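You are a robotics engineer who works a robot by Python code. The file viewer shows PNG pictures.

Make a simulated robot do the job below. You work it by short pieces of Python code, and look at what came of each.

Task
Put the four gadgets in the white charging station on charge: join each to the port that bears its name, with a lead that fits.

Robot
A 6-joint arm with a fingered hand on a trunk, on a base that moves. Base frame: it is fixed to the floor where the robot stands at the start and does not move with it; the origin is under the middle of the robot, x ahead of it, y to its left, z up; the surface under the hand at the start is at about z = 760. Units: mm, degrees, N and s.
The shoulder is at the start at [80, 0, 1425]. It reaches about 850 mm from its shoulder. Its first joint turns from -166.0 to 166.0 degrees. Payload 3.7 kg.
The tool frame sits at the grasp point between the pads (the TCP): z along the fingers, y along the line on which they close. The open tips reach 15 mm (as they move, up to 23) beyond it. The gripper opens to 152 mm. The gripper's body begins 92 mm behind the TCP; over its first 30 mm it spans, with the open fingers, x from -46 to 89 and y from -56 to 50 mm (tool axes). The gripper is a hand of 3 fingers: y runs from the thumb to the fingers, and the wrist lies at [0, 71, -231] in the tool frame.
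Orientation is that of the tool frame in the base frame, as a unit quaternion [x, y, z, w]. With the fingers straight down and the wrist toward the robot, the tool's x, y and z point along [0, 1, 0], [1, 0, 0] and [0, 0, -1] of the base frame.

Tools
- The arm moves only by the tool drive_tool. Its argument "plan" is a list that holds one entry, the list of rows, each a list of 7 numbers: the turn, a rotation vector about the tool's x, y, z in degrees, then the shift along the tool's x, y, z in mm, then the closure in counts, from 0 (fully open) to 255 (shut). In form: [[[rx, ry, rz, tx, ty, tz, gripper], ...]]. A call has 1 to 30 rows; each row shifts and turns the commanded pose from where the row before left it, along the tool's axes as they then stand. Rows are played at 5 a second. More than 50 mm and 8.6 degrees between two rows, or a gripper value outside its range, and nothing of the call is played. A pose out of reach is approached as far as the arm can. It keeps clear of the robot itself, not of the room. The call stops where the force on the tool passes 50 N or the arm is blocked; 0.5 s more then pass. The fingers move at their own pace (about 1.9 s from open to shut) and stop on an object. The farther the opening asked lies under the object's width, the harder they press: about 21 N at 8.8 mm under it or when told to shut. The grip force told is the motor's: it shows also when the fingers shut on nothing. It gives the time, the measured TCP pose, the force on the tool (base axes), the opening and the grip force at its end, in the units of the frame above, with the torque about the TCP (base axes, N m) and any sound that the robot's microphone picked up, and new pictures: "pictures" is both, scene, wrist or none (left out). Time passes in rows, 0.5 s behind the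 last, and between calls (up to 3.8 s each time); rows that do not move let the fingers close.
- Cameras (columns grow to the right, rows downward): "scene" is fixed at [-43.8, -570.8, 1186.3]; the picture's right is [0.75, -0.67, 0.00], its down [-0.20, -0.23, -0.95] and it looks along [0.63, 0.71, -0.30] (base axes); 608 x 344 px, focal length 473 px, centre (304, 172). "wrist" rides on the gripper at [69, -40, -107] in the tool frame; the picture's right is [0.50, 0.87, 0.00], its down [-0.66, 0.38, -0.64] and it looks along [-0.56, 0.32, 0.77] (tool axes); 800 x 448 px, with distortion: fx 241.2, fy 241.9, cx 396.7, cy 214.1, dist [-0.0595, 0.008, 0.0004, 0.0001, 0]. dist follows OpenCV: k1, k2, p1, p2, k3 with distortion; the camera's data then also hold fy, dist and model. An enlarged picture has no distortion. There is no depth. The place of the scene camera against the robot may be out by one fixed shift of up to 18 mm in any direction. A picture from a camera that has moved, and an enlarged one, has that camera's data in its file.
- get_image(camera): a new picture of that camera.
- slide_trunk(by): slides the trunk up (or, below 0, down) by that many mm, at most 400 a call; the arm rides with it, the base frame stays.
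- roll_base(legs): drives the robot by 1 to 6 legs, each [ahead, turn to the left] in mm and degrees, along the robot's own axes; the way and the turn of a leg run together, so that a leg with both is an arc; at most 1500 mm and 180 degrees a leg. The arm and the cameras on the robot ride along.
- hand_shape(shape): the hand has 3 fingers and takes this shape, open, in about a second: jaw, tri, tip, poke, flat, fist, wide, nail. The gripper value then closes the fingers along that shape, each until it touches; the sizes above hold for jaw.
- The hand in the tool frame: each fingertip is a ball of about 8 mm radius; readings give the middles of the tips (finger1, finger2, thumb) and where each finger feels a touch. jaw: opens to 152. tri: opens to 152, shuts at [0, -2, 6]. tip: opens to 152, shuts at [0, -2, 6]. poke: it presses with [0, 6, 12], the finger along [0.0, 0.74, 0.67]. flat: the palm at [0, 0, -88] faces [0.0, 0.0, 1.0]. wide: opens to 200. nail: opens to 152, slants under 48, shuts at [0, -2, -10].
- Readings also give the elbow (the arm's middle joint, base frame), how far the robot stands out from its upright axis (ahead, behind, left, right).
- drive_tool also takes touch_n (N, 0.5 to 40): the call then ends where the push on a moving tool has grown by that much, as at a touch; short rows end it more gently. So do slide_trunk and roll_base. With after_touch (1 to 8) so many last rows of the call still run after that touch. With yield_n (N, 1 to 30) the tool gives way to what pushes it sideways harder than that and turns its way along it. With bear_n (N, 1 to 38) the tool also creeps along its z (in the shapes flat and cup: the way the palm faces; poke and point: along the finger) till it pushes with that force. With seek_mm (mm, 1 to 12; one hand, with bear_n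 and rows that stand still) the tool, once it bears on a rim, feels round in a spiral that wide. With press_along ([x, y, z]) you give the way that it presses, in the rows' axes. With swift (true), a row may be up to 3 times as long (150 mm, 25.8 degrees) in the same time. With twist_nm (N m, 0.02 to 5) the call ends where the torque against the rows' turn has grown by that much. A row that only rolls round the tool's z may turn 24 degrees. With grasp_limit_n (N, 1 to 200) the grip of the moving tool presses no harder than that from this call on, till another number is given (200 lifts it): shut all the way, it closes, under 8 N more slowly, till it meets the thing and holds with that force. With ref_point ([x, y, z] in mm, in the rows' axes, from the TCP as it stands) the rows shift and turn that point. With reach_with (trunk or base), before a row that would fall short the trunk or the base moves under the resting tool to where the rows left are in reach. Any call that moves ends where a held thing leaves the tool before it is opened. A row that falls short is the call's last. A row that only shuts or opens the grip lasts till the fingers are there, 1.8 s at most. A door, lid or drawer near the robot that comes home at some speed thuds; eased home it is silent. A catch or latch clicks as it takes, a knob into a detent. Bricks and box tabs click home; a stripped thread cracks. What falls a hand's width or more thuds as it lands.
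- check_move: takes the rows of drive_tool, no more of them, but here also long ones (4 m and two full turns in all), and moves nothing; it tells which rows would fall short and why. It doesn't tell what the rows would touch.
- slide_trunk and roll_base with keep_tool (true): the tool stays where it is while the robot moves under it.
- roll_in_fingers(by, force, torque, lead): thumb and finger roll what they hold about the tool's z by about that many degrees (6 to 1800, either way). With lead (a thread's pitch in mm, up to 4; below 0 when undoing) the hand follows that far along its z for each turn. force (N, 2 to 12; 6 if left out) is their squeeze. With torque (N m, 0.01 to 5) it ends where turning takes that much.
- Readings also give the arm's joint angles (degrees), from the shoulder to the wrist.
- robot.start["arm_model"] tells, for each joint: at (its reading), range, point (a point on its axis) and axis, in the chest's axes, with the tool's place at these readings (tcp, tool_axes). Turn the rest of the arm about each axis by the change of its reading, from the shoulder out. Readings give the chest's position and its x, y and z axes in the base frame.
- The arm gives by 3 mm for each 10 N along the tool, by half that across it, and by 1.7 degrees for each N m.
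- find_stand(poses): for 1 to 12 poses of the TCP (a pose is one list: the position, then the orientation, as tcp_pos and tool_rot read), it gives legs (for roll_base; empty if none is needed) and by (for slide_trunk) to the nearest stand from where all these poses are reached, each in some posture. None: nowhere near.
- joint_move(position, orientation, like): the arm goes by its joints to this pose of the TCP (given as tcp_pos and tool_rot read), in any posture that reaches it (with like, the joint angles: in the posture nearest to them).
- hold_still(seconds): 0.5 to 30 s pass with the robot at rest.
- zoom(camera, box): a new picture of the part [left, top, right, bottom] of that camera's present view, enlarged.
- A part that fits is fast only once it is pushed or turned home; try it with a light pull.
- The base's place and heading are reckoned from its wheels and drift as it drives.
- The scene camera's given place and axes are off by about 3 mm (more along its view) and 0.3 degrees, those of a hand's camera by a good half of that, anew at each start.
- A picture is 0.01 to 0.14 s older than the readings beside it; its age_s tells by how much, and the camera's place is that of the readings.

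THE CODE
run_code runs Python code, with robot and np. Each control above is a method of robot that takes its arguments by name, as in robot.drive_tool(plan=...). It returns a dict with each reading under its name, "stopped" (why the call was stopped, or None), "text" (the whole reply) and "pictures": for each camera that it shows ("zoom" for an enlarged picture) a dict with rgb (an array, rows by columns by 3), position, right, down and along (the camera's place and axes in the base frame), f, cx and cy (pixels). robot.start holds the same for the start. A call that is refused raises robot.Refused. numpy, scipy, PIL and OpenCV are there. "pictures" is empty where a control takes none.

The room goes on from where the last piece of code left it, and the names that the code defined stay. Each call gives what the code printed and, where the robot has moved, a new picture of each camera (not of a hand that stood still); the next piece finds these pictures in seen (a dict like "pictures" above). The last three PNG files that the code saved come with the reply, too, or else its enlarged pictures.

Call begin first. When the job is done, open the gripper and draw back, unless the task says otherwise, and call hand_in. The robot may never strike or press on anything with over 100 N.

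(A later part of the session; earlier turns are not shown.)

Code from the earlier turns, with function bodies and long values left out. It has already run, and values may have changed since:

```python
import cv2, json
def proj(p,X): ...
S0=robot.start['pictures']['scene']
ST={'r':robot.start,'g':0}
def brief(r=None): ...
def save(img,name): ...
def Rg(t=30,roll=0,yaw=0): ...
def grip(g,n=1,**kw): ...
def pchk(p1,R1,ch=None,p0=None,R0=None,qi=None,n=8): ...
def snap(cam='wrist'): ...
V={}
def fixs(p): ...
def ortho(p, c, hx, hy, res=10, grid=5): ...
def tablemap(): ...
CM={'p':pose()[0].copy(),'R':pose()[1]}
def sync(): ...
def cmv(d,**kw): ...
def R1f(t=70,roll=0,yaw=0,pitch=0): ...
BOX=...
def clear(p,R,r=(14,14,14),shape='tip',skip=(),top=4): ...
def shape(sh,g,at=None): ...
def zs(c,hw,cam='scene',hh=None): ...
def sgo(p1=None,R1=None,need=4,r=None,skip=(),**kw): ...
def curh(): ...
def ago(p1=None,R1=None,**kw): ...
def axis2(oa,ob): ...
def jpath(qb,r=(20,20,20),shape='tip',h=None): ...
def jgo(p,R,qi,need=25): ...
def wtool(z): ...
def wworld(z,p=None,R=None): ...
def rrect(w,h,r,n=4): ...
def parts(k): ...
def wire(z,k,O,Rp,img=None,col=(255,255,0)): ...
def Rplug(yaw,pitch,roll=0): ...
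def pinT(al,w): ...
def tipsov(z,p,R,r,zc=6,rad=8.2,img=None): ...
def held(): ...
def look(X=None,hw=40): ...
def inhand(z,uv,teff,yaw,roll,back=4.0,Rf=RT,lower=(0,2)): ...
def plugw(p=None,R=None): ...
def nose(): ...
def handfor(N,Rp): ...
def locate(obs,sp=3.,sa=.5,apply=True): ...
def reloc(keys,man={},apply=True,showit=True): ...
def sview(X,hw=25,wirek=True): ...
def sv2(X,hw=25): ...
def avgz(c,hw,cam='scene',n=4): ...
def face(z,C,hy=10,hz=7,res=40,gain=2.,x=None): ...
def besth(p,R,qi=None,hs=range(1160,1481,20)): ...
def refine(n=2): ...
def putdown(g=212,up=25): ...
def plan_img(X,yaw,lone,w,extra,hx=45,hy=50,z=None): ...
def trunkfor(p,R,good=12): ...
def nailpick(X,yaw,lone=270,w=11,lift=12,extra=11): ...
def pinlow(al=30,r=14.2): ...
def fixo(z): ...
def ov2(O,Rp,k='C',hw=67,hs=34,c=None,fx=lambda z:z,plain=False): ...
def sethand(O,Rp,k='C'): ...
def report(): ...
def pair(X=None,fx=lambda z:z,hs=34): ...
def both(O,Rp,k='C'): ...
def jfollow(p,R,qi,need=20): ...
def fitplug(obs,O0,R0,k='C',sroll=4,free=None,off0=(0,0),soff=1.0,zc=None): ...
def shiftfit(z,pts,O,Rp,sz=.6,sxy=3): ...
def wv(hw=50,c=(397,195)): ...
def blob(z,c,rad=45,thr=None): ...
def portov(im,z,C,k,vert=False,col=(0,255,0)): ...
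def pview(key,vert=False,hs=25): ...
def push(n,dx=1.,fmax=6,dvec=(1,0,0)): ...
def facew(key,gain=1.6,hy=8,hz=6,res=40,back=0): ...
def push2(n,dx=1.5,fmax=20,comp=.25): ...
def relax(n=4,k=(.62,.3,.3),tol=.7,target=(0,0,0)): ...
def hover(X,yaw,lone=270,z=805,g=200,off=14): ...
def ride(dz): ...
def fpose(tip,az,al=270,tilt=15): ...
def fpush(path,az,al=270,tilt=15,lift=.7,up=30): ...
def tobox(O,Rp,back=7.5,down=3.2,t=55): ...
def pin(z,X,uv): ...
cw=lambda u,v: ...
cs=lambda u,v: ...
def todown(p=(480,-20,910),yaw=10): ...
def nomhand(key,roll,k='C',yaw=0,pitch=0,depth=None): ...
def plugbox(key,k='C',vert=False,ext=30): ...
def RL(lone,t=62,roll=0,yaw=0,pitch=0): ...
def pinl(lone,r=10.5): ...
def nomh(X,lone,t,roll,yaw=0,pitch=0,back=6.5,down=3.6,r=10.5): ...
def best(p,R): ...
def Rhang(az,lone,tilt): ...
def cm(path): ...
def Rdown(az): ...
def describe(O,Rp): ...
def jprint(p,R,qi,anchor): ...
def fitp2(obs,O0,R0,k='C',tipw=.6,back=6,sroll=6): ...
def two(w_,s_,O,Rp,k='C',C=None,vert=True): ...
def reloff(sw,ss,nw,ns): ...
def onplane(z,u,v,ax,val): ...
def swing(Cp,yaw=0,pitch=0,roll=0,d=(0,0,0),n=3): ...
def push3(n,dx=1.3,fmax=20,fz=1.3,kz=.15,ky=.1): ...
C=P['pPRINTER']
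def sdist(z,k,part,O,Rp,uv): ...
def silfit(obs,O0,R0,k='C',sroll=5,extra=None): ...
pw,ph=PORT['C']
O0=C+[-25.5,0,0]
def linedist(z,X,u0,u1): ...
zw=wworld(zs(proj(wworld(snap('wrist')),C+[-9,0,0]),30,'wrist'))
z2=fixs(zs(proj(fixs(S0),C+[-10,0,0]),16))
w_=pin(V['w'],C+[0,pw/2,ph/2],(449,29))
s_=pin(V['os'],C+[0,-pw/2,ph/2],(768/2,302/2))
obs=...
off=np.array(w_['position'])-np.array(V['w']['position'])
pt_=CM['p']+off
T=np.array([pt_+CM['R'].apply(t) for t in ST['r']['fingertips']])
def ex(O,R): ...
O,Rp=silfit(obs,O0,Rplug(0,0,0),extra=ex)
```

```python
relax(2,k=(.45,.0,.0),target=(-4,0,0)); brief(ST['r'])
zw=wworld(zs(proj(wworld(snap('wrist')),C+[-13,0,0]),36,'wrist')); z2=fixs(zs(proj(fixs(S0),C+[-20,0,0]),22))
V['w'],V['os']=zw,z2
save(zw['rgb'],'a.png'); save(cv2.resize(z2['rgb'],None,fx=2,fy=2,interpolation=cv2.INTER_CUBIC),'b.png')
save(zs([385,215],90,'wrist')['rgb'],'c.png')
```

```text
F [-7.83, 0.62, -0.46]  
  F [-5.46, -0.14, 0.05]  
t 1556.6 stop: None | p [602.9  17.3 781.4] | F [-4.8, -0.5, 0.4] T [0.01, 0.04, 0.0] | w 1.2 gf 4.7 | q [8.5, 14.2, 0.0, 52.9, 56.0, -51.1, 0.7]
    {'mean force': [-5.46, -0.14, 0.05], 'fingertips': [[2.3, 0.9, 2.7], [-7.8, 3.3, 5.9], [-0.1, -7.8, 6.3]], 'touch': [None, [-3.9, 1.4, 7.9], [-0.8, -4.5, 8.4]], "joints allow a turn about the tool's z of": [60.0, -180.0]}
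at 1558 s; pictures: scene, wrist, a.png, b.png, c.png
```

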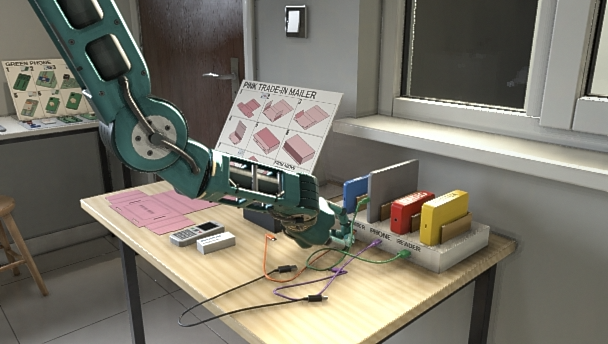

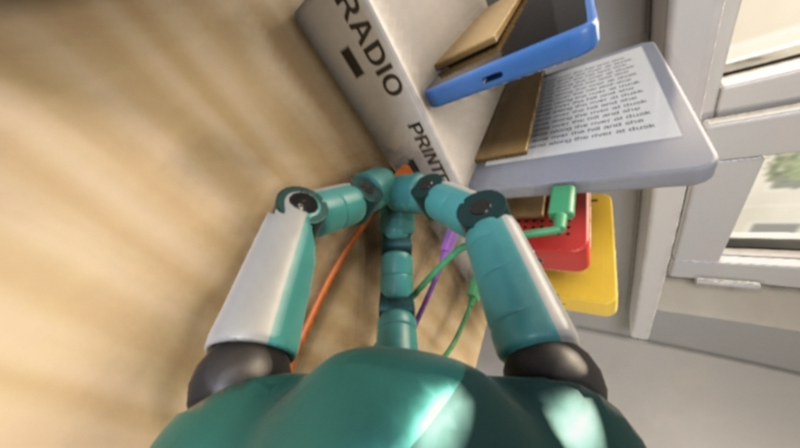

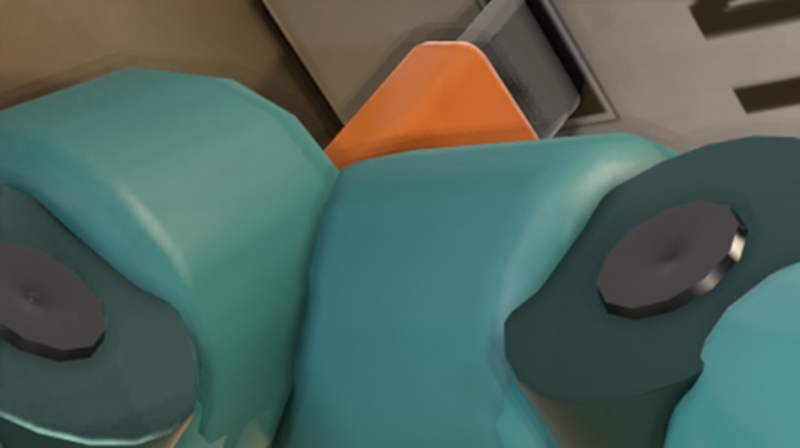

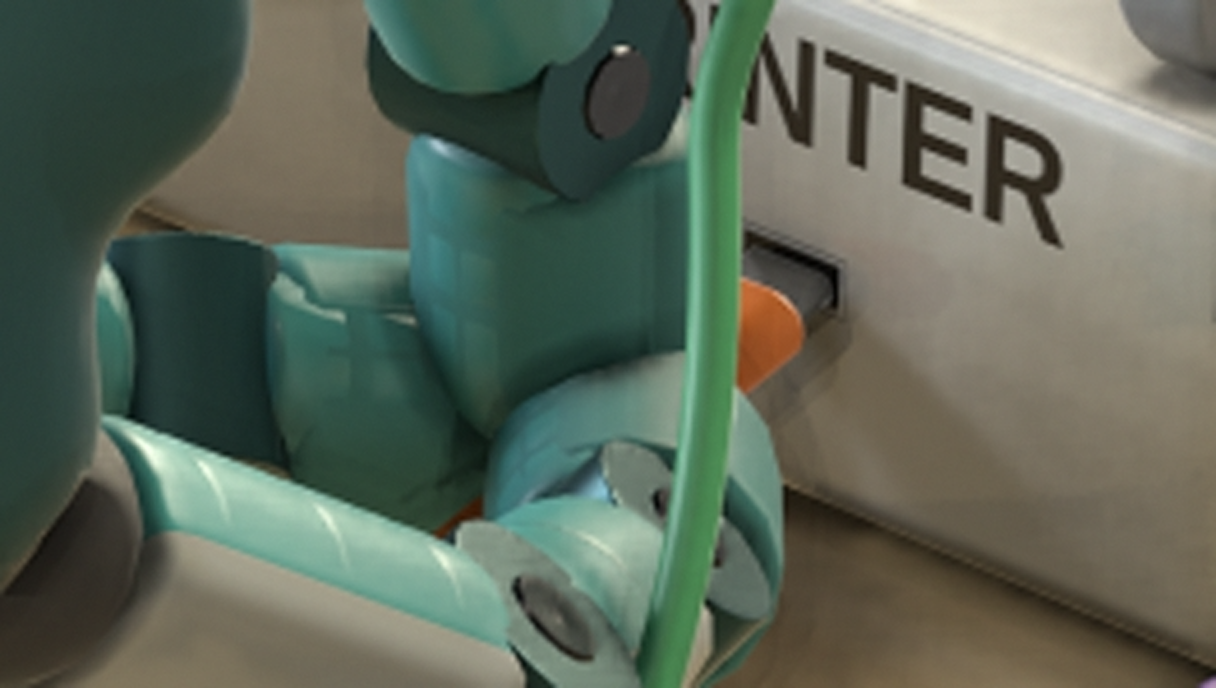

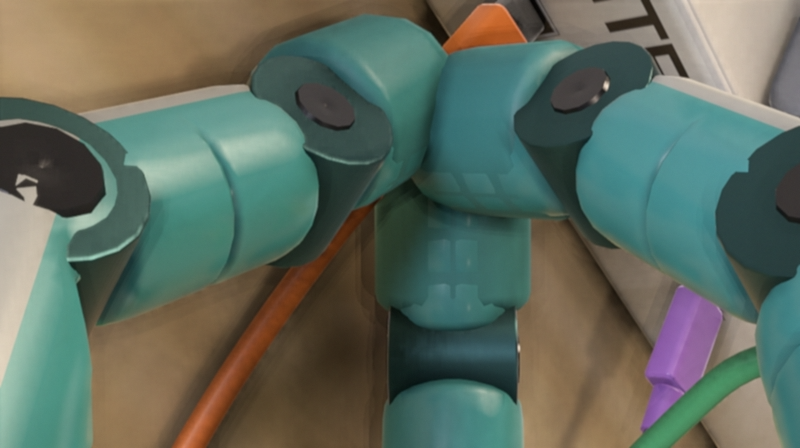

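```python
def views(hw=32,hs=16):
    fw=wworld(snap('wrist')); z=wworld(zs([397,185],60,'wrist'))
    V['w']=wworld(zs(V.get('wc',[405,167]),hw,'wrist')); V['os']=fixs(zs(proj(fixs(S0),C+[-10,0,0]),hs))
    save(V['w']['rgb'],'a.png'); save(cv2.resize(V['os']['rgb'],None,fx=2,fy=2,interpolation=cv2.INTER_CUBIC),'b.png')
V['wc']=[408,170]; views(28,14)
```

```text
at 1562 s; pictures: a.png, b.png
```

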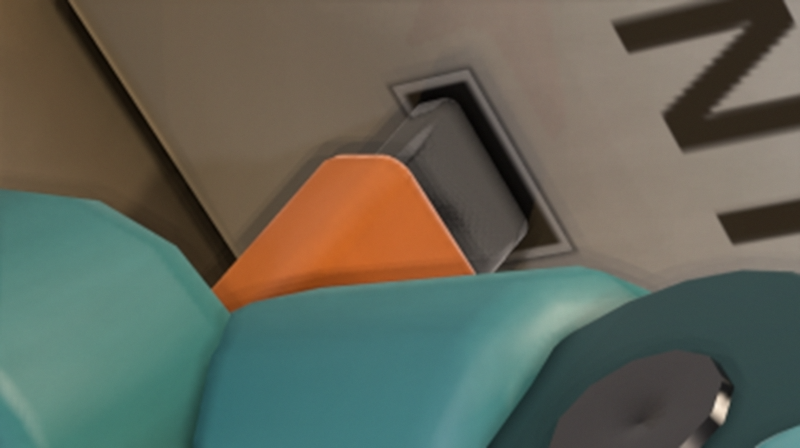

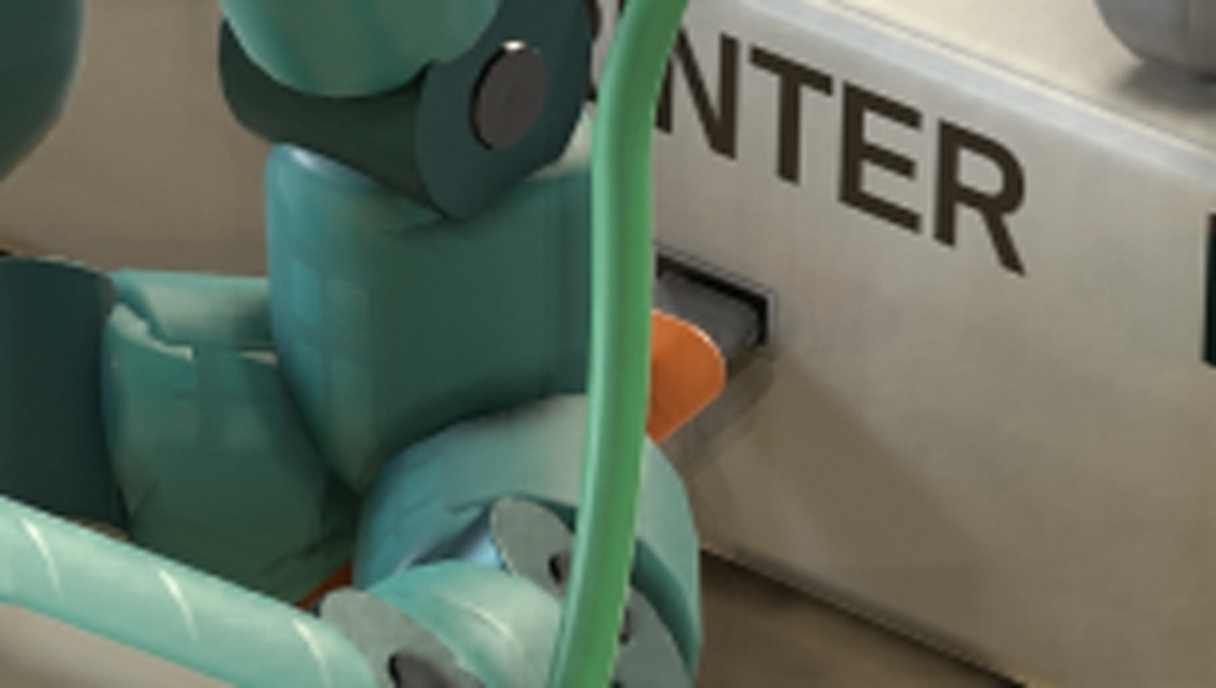

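```python
w_=pin(V['w'],C+[0,pw/2,ph/2],(466,80)); s_=pin(V['os'],C+[0,-pw/2,ph/2],(768/2,302/2))
print(proj(w_,C+[0,-pw/2,ph/2]),proj(w_,C+[0,pw/2,-ph/2]),proj(s_,C+[0,-pw/2,-ph/2])*2)
obs=[(w_,0,uv) for uv in [(212,288),(270,221),(322,163),(340,155),(380,155),(405,165),(440,220),(473,272)]]+[(w_,1,uv) for uv in [(377,152),(415,108),(440,97),(458,103),(490,155),(520,208),(527,230),(510,255),(493,272)]]+[(s_,0,(u/2,v/2)) for u,v in [(653,311),(700,330),(725,372),(713,398),(662,440)]]+[(s_,1,(u/2,v/2)) for u,v in [(758,318),(720,295),(675,275),(742,350)]]
off=np.array(w_['position'])-np.array(V['w']['position'])
pt_=CM['p']+off; T=np.array([pt_+CM['R'].apply(t) for t in ST['r']['fingertips']]); print(T.round(1),T.mean(0).round(1), C)
def ex(O,R):
    return [linedist(s_,O+R.apply([-12,0,0]),np.array([315,612])/2,np.array([355,583])/2)/.6]
O,Rp=silfit(obs,O0+[0,0,-5],Rplug(0,12,0),extra=ex); print(O+Rp.apply([24.7,0,0])-C); print('tips in plug',Rp.inv().apply(T-O).round(1))
two(w_,s_,O,Rp,'C',C,vert=False)
Cp=C-off
rr=tuple(float(np.hypot(t[0],t[1])) for t in ST['r']['fingertips'])
for pit in (0,-6,-10,-14):
    Q=Rplug(0,pit,0); p=Cp+Q.apply(CM['p']-Cp); R=Q*CM['R']
    print(pit,p.round(1),clear(p+off+[7,0,0],R,rr),pchk(p,R)[1])
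```

```text
pin [-2.65  1.04]
pin [-0.08 -0.41]
[558.48 240.84] [401.92  95.03] [766.41 353.62]
[[609.6  16.8 784. ]
 [609.1   9.8 775.8]
 [609.6  23.2 776.7]] [609.5  16.6 778.9] [635.54  17.48 781.54]
res [ 0.3   0.22  0.16  0.24  0.23  0.31  0.11  0.22 -0.13 -0.19 -0.63 -0.49 -0.39 -0.37  0.06  0.15  0.02  0.19  0.44  0.76 -0.06  0.11 -0.57 -0.21  0.36 -0.54]
O [612.3  17.7 777. ] yaw -0.6 pitch 9.0 roll 0.6 nose [636.7   17.46 780.89]
[ 1.16 -0.02 -0.64]
tips in plug [[-1.5 -0.8  7.4]
 [-3.3 -8.  -0.6]
 [-2.7  5.5  0.1]]
0 [608.   15.8 785.2] [(4.6, 'table', 'f21'), (5.2, 'table', 'th1'), (6.0, 'station', 'f10'), (6.4, 'table', 'f20')] 49.951606536563084
-6 [608.3  15.8 788.3] [(5.9, 'station', 'f10'), (9.4, 'station', 'f11'), (9.4, 'table', 'f21'), (9.5, 'station', 'f20')] 50.94603579728543
-10 [608.7  15.8 790.3] [(5.0, 'station', 'f10'), (8.6, 'station', 'f11'), (9.6, 'station', 'f20'), (9.7, 'station', 'th0')] 51.321916903242176
-14 [609.3  15.8 792.3] [(3.8, 'station', 'f10'), (8.1, 'station', 'f11'), (9.6, 'station', 'f20'), (9.7, 'station', 'th0')] 50.75697441974539
at 1562 s; pictures: a.png
```

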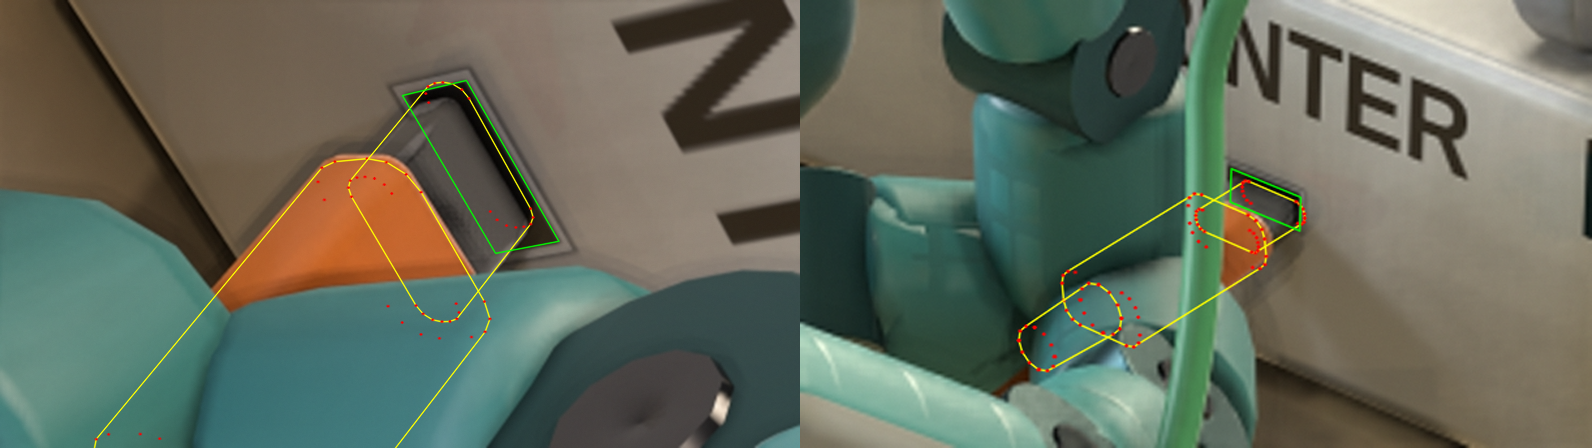

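```python
obs2=[o for i,o in enumerate(obs) if i not in (10,11,12,13,14,22,23,24)]
O,Rp=silfit(obs2,O,Rp,extra=ex); print(O+Rp.apply([24.7,0,0])-C); print('tips in plug',Rp.inv().apply(T-O).round(1))
swing(Cp,pitch=-5); swing(Cp,pitch=-4); brief(ST['r'])
views(28,14)
```

```text
res [ 0.03  0.09  0.08 -0.1  -0.06  0.06 -0.14 -0.11 -0.1  -0.07 -0.02 -0.11 -0.09  0.05  0.35 -0.2  -0.13  0.05]
O [613.2  17.4 775.4] yaw 0.8 pitch 15.0 roll -0.6 nose [637.07  17.7  781.84]
[1.53 0.23 0.3 ]
tips in plug [[-1.2 -0.6  9.2]
 [-4.  -7.6  1.4]
 [-3.   5.9  2.2]]
F [-3.99, 0.07, -0.27] [603.9, 16.3, 785.5] 0.7  
F [-4.68, -0.43, -0.81] [604.0, 16.0, 785.4] 0.2  
t 1566.8 stop: None | p [604.   16.  785.4] | F [-4.8, 0.1, 0.0] T [-0.01, 0.06, 0.0] | w 0.2 gf 12.9 | q [8.1, 16.0, 0.0, 57.5, 46.5, -60.0, 15.4]
    {'mean force': [-4.68, -0.43, -0.81], 'fingertips': [[0.5, 0.9, 2.2], [-7.3, 4.7, 6.1], [-0.2, -8.1, 5.9]], 'touch': [None, [-6.2, 2.1, 10.0], None], "joints allow a turn about the tool's z of": [100.0, -230.0]}
at 1567 s; pictures: scene, wrist, a.png, b.png
```

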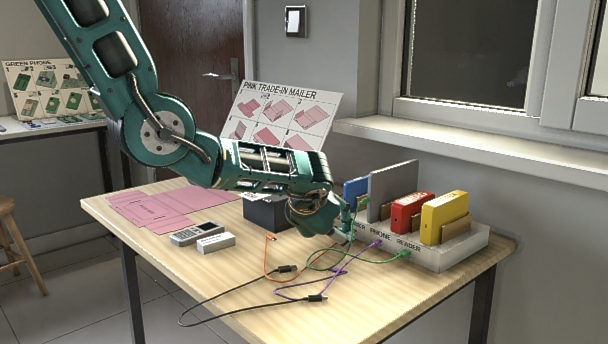

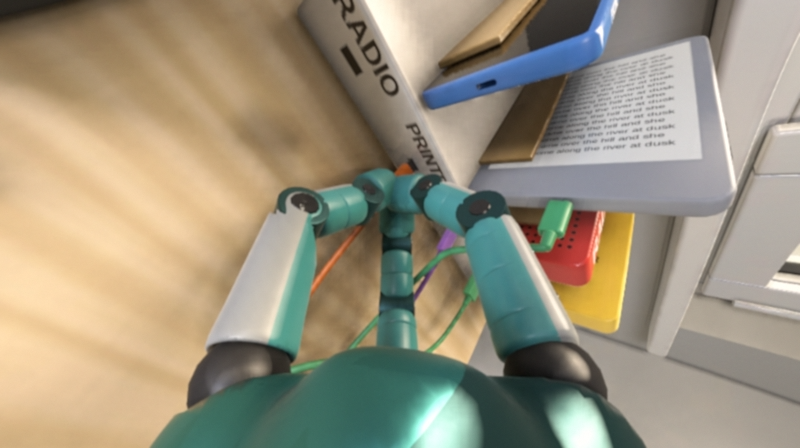

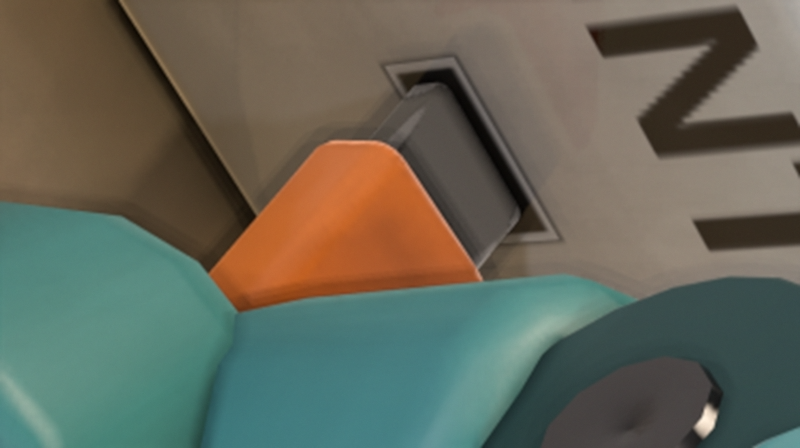

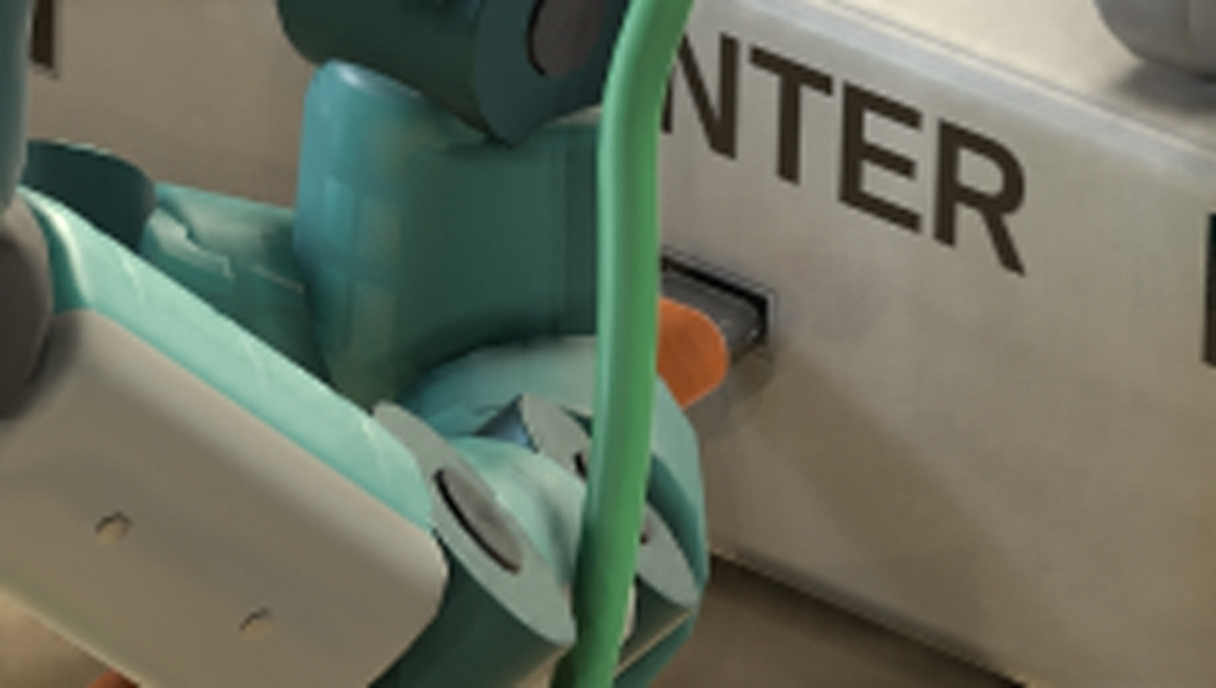

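```python
swing(Cp,pitch=-3,d=(1.0,0,0.7)); swing(Cp,pitch=-3,d=(1.0,0,0.7)); brief(ST['r'])
views(28,14)
```

```text
F [-5.84, -1.23, -0.14] [604.2, 15.2, 789.4] 0.2  
F [-5.94, -0.87, 0.21] [605.6, 16.5, 791.0] 0.2  
t 1569.8 stop: None | p [605.6  16.5 791. ] | F [-7.2, -1.1, 0.0] T [-0.02, 0.06, 0.0] | w 0.2 gf 12.9 | q [7.6, 18.6, 0.0, 58.1, 42.3, -65.8, 23.4]
    {'mean force': [-5.94, -0.87, 0.21], 'fingertips': [[0.5, 0.9, 2.2], [-7.3, 4.7, 6.1], [-0.2, -8.1, 5.9]], 'touch': [None, [-4.4, 1.9, 11.4], None], "joints allow a turn about the tool's z of": [110.0, -230.0]}
at 1570 s; pictures: scene, wrist, a.png, b.png
```

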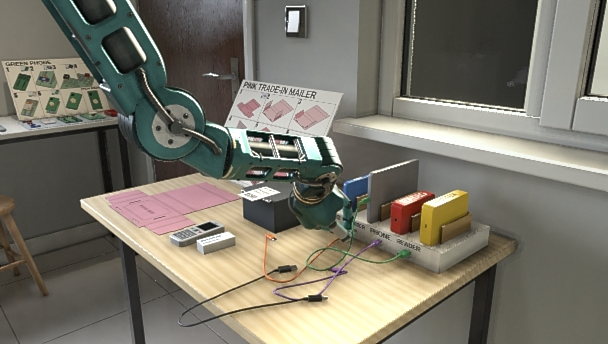

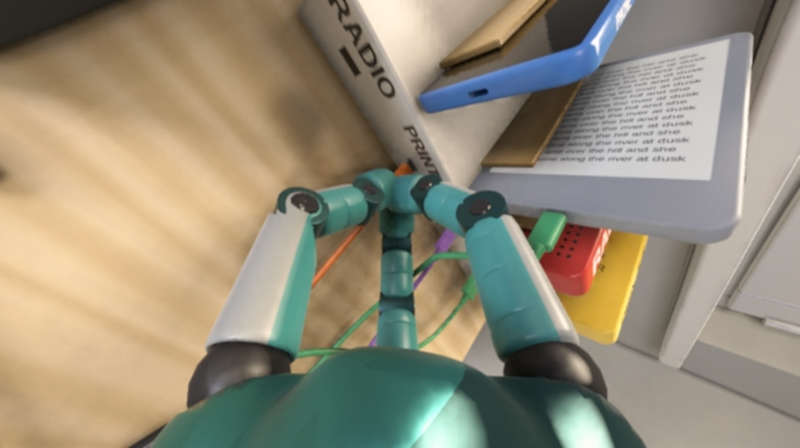

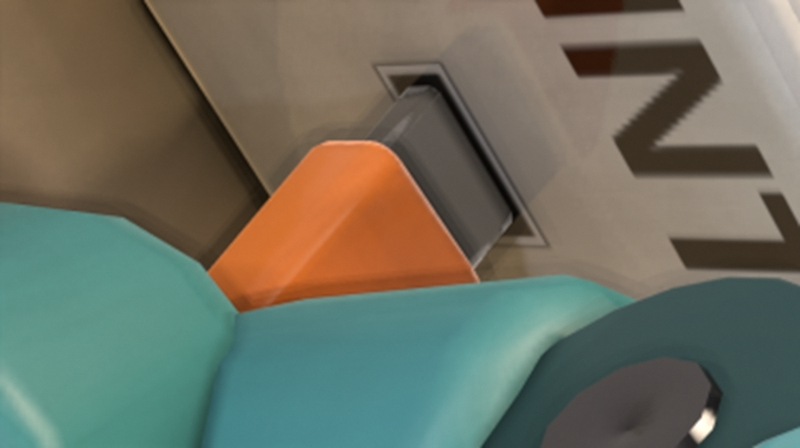

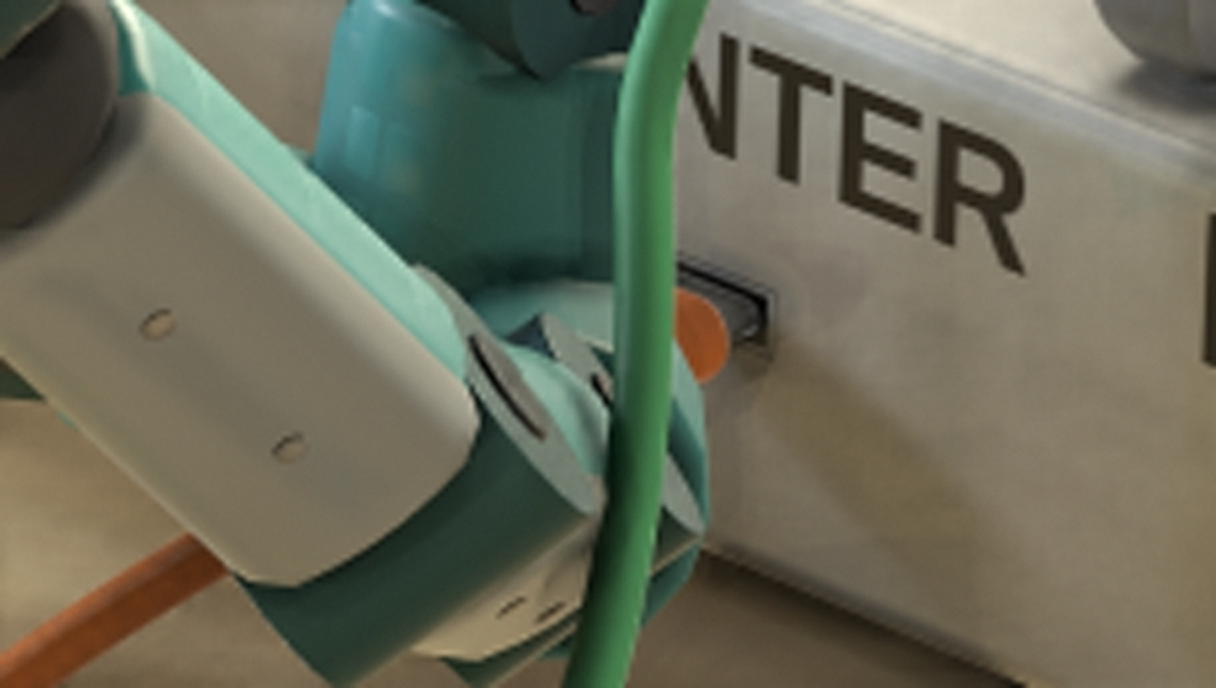

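```python
push3(5,1.3,fmax=12,fz=0.0,kz=.3,ky=.15); brief(ST['r'])
views(28,14)
```

```text
0 p [606.3, 16.8, 790.7] F [-8.65 -1.07  0.05] w 0.3 gf 13.0  
1 p [606.4, 16.5, 791.0] F [-9.14 -1.45  0.18] w 0.3 gf 12.8  
2 p [606.5, 16.7, 791.1] F [-11.2   -1.59   0.17] w 0.4 gf 12.8  
3 p [606.4, 13.8, 790.5] F [-12.53  -1.34   0.47] w 0.6 gf 13.1  
t 1573.4 stop: None | p [606.4  13.8 790.5] | F [-13.0, -1.2, 0.7] T [-0.06, 0.16, 0.01] | w 0.6 gf 13.1 | q [7.7, 19.3, 0.0, 56.9, 42.4, -65.9, 23.3]
    {'mean force': [-12.53, -1.34, 0.47], 'fingertips': [[0.5, 0.9, 2.2], [-7.3, 4.7, 6.1], [-0.2, -8.1, 5.9]], 'touch': [None, [-6.1, 2.3, 11.1], [0.1, -3.5, 7.9]], "joints allow a turn about the tool's z of": [110.0, -230.0]}
at 1573 s; pictures: scene, wrist, a.png, b.png
```

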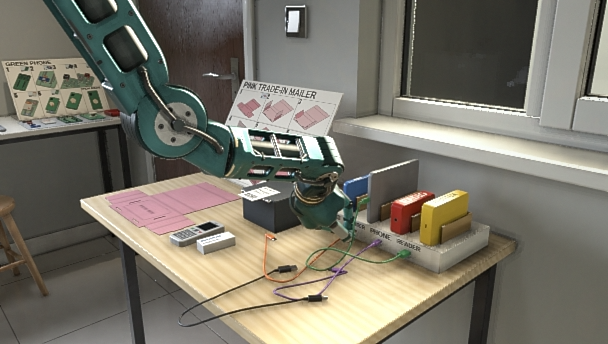

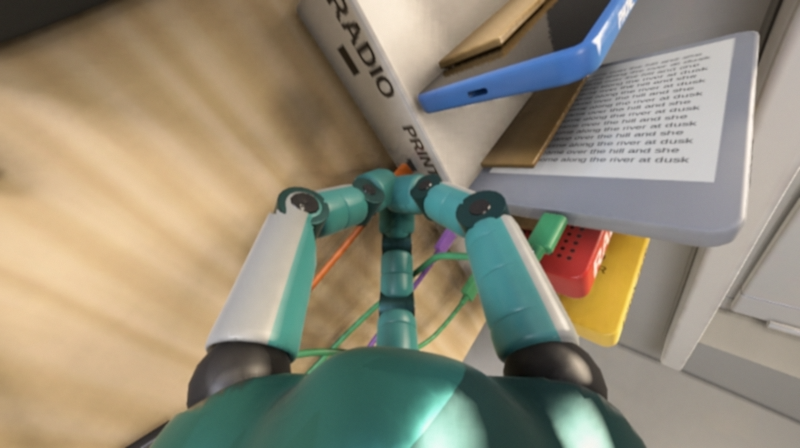

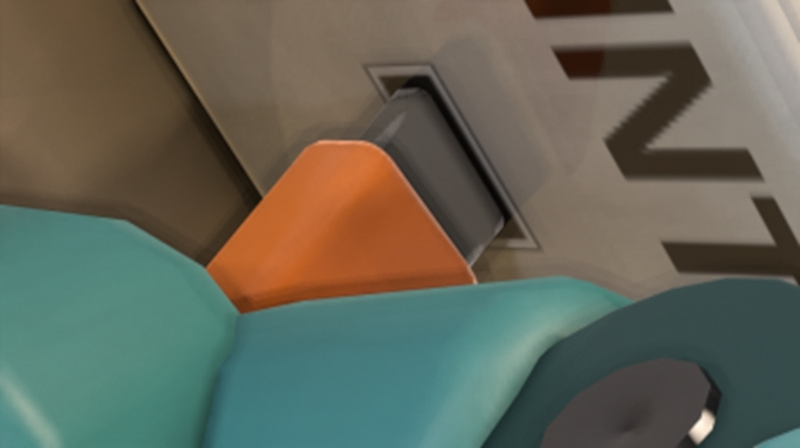

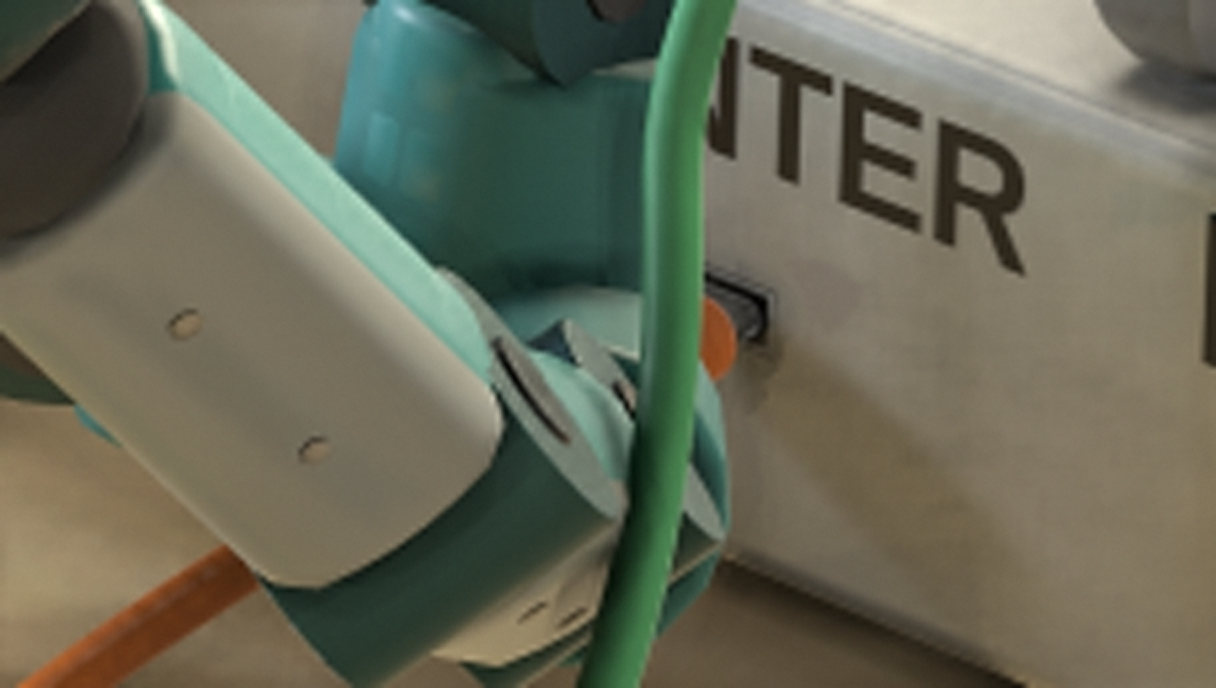

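```python
w_=pin(V['w'],C+[0,pw/2,ph/2],(429,74)); s_=pin(V['os'],C+[0,-pw/2,ph/2],(768/2,302/2))
print(proj(w_,C+[0,-pw/2,ph/2]),proj(w_,C+[0,pw/2,-ph/2]),proj(s_,C+[0,-pw/2,-ph/2])*2)
obs=[(w_,0,uv) for uv in [(206,267),(260,202),(305,149),(320,141),(360,141),(384,152),(430,216),(472,274)]]+[(w_,1,uv) for uv in [(362,139),(395,95),(500,230),(472,262)]]+[(s_,0,(u/2,v/2)) for u,v in [(704,296),(728,318),(738,345),(730,369),(716,380)]]
off=np.array(w_['position'])-np.array(V['w']['position'])
pt_=CM['p']+off; T=np.array([pt_+CM['R'].apply(t) for t in ST['r']['fingertips']]); print(T.round(1),T.mean(0).round(1), C)
def exn(O,R):
    n=O+R.apply([24.7,0,0])-C; return [(n[0]-.6)/.6,n[1]/.3,n[2]/.3]
O,Rp=silfit(obs,O0,Rplug(0,0,0),extra=exn); print(O+Rp.apply([24.7,0,0])-C); print('tips in plug',Rp.inv().apply(T-O).round(1))
two(w_,s_,O,Rp,'C',C,vert=False)
```

```text
pin [-6.92  5.37]
pin [-0.08 -0.41]
[523.56 236.52] [375.37  76.03] [766.41 353.62]
[[610.9  14.4 789.9]
 [610.5   7.3 783.6]
 [609.9  21.9 783.8]] [610.4  14.5 785.8] [635.54  17.48 781.54]
res [ 0.05  0.1   0.1  -0.04  0.01  0.03 -0.12  0.03 -0.19 -0.05 -0.04 -0.1  -0.02 -0.02  0.35 -0.02 -0.27]
O [613.2  16.2 781. ] yaw 3.3 pitch 1.9 roll 1.5 nose [637.82  17.62 781.87]
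[2.28 0.15 0.33]
tips in plug [[-2.1 -1.5  9. ]
 [-3.1 -8.7  2.9]
 [-2.8  5.9  2.7]]
at 1573 s; pictures: a.png
```

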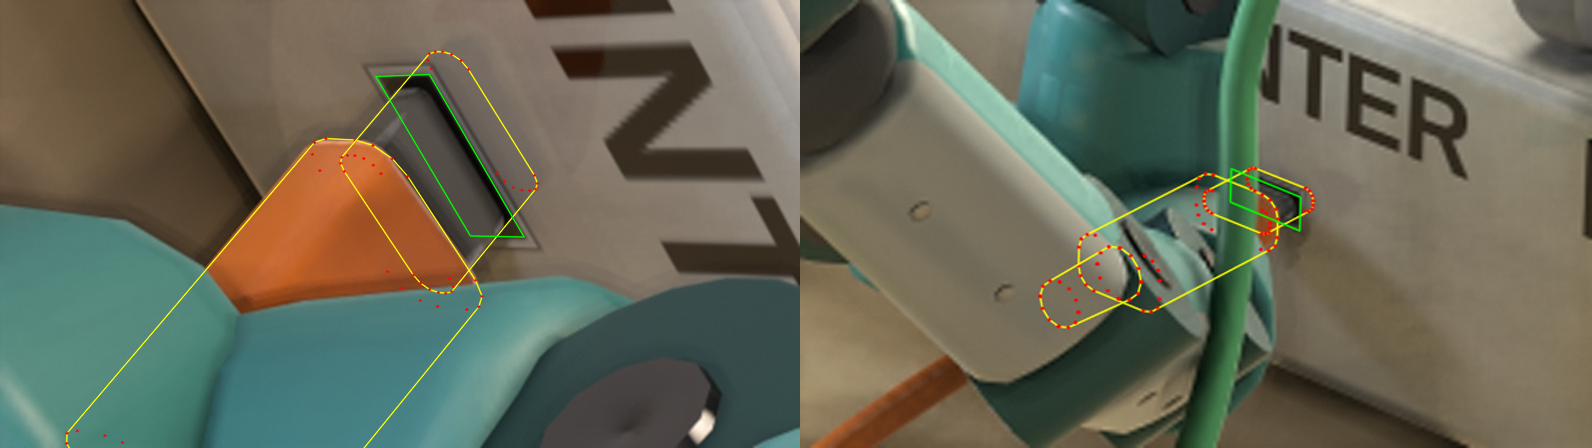

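```python
cmv([0,2.0,0],tail=3,quiet=True); print(ST['r']['mean force'],ST['r']['tcp_pos'])
push3(6,1.3,fmax=18.5,fz=0.0,kz=.0,ky=.0); brief(ST['r'])
views(28,14)
```

```text
[-13.29, -2.03, -0.02] [607.8, 15.8, 790.0]
0 p [607.0, 17.5, 789.2] F [-14.16  -2.09   0.  ] w 0.7 gf 13.3  
1 p [607.5, 17.1, 789.1] F [-16.17  -2.32  -0.06] w 0.7 gf 13.2  
2 p [606.8, 17.1, 789.0] F [-16.78  -1.49   0.04] w 0.7 gf 13.4  
3 p [610.7, 16.6, 790.4] F [-13.61  -1.39   0.26] w 0.8 gf 13.2  snap
t 1577.9 stop: None | p [610.7  16.6 790.4] | F [-14.1, -1.7, 1.2] T [-0.02, 0.12, -0.03] | w 0.8 gf 13.2 | q [7.2, 20.3, 0.0, 55.3, 42.5, -65.3, 23.2]
    {'mean force': [-13.61, -1.39, 0.26], 'fingertips': [[0.5, 0.9, 2.2], [-7.3, 4.7, 6.1], [-0.1, -6.7, 4.8]], 'touch': [None, [-5.1, 2.4, 10.9], None], "joints allow a turn about the tool's z of": [110.0, -230.0], 'heard': 'snap'}
at 1578 s; pictures: scene, wrist, a.png, b.png
```

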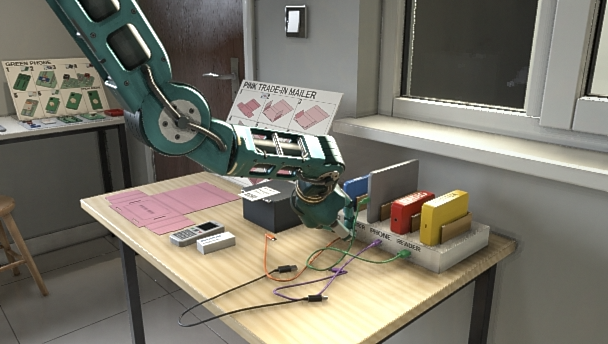

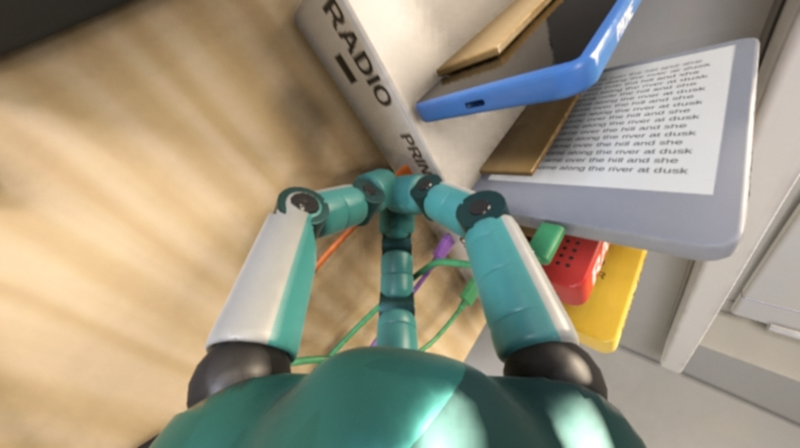

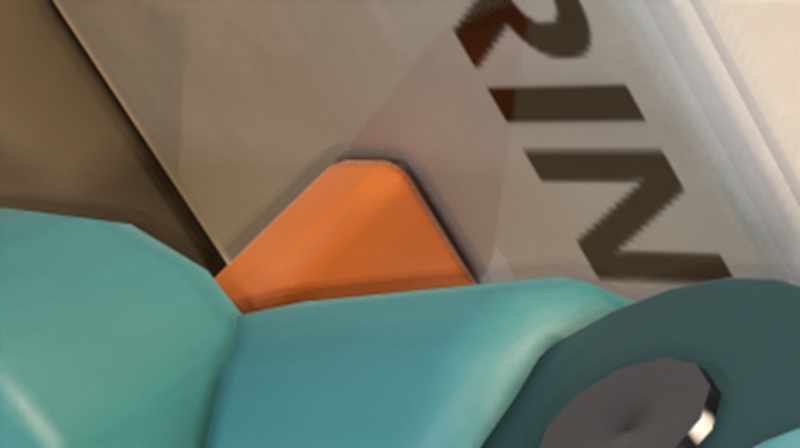

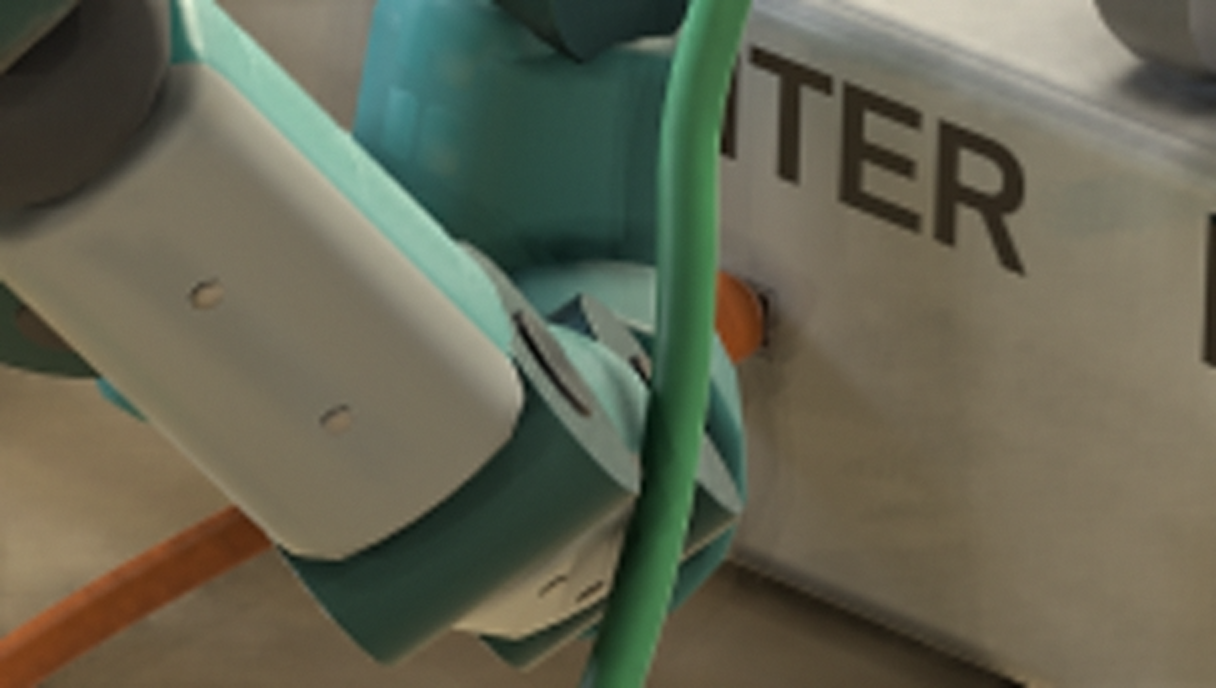

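```python
relax(4)
grip(232,3,grasp_limit_n=200); brief(ST['r']); sync()
cmv([-8,2,10],step=4,tail=2)
sgo([570,35,830],step=10); brief(ST['r'])
save(zs(proj(fixs(S0),[560,0,790]),90)['rgb'],'a.png')
```

```text
F [-7.19, -1.45, -0.73]  
  F [-2.24, 0.65, -1.45]  
  F [0.16, -0.33, -1.26]  
  F [0.12, -0.45, -0.13]  
t 1583.9 stop: None | p [610.3  17.1 792.1] | F [0.3, -0.3, 0.5] T [0.01, -0.01, 0.01] | w 13.1 gf 0.1 | q [7.4, 18.9, 0.0, 58.0, 42.4, -65.6, 23.3]
    {'mean force': [0.57, 0.1, -0.07], 'fingertips': [[12.6, 8.5, 5.7], [-13.0, 6.9, 5.7], [-0.3, -14.7, 5.2]], "joints allow a turn about the tool's z of": [110.0, -230.0]}
t 1585.2 stop: None | p [601.6  18.3 801.7] | F [0.2, -0.1, 0.2] T [0.03, -0.02, -0.01] | w 13.1 gf 0.1 | q [7.3, 16.5, 0.0, 63.9, 41.4, -68.1, 25.9]
    {'mean force': [-0.26, -0.12, -0.04], 'fingertips': [[12.6, 8.5, 5.7], [-13.0, 6.9, 5.7], [-0.3, -14.7, 5.2]], "joints allow a turn about the tool's z of": [110.0, -230.0]}
    read-cmd [-0.7 -0.8 -0.4] [0. 0. 0.]
t 1586.6 stop: None | p [569.8  32.5 829.1] | F [0.2, 0.3, 0.6] T [0.01, 0.0, 0.02] | w 13.1 gf 0.0 | q [5.5, 8.9, 0.0, 80.8, 39.0, -74.1, 33.7]
    {'fingertips': [[12.6, 8.5, 5.7], [-13.0, 6.9, 5.7], [-0.3, -14.7, 5.2]], "joints allow a turn about the tool's z of": [100.0, -230.0]}
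at 1587 s; pictures: scene, wrist, a.png
```

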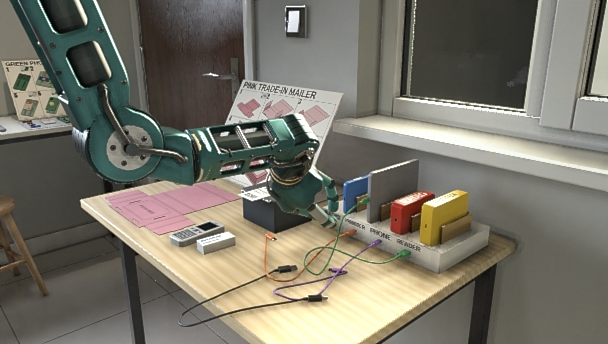

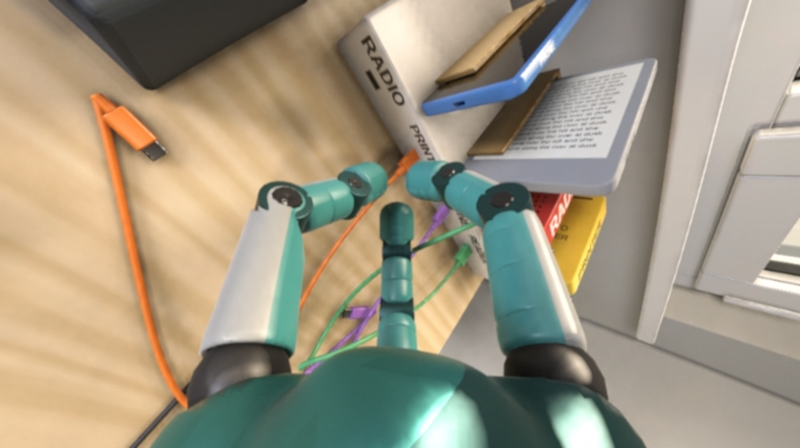

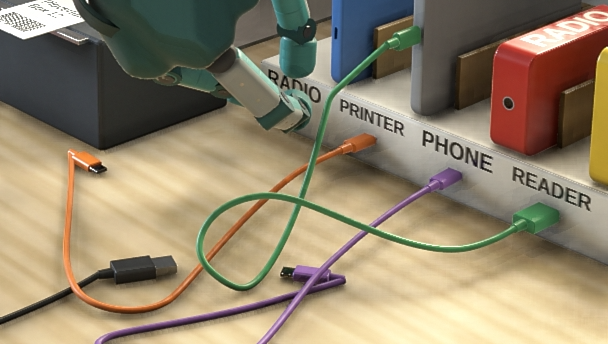

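```python
BOX['pPRINTER_b']=([617.5,12.4,778.6],[635.5,22.6,784.6])
ago([520,30,885],R1f(45,0,0)); shape('nail',200); ride(40); jfollow([450,-10,915],Rg(0,0,10),[0,15,80,-40,-95,-105])
im,z=tablemap(); save(im,'a.png')
zw=wworld(snap('wrist')); save(ortho(zw,[460,0,762],200,230,res=2.4,grid=25),'b.png')
```

```text
jpath [ -10.   12.   97.  -42. -104. -103.] (((79.9, 'grey', 'f20'), 252, [545.0, 40.0, 932.0]), 248, 905.0)
q [  -9.5   11.9   97.   -41.6 -104.4 -103. ] miss [-1.  -0.3 -0.1] []
at 1598 s; pictures: scene, wrist, a.png, b.png
```

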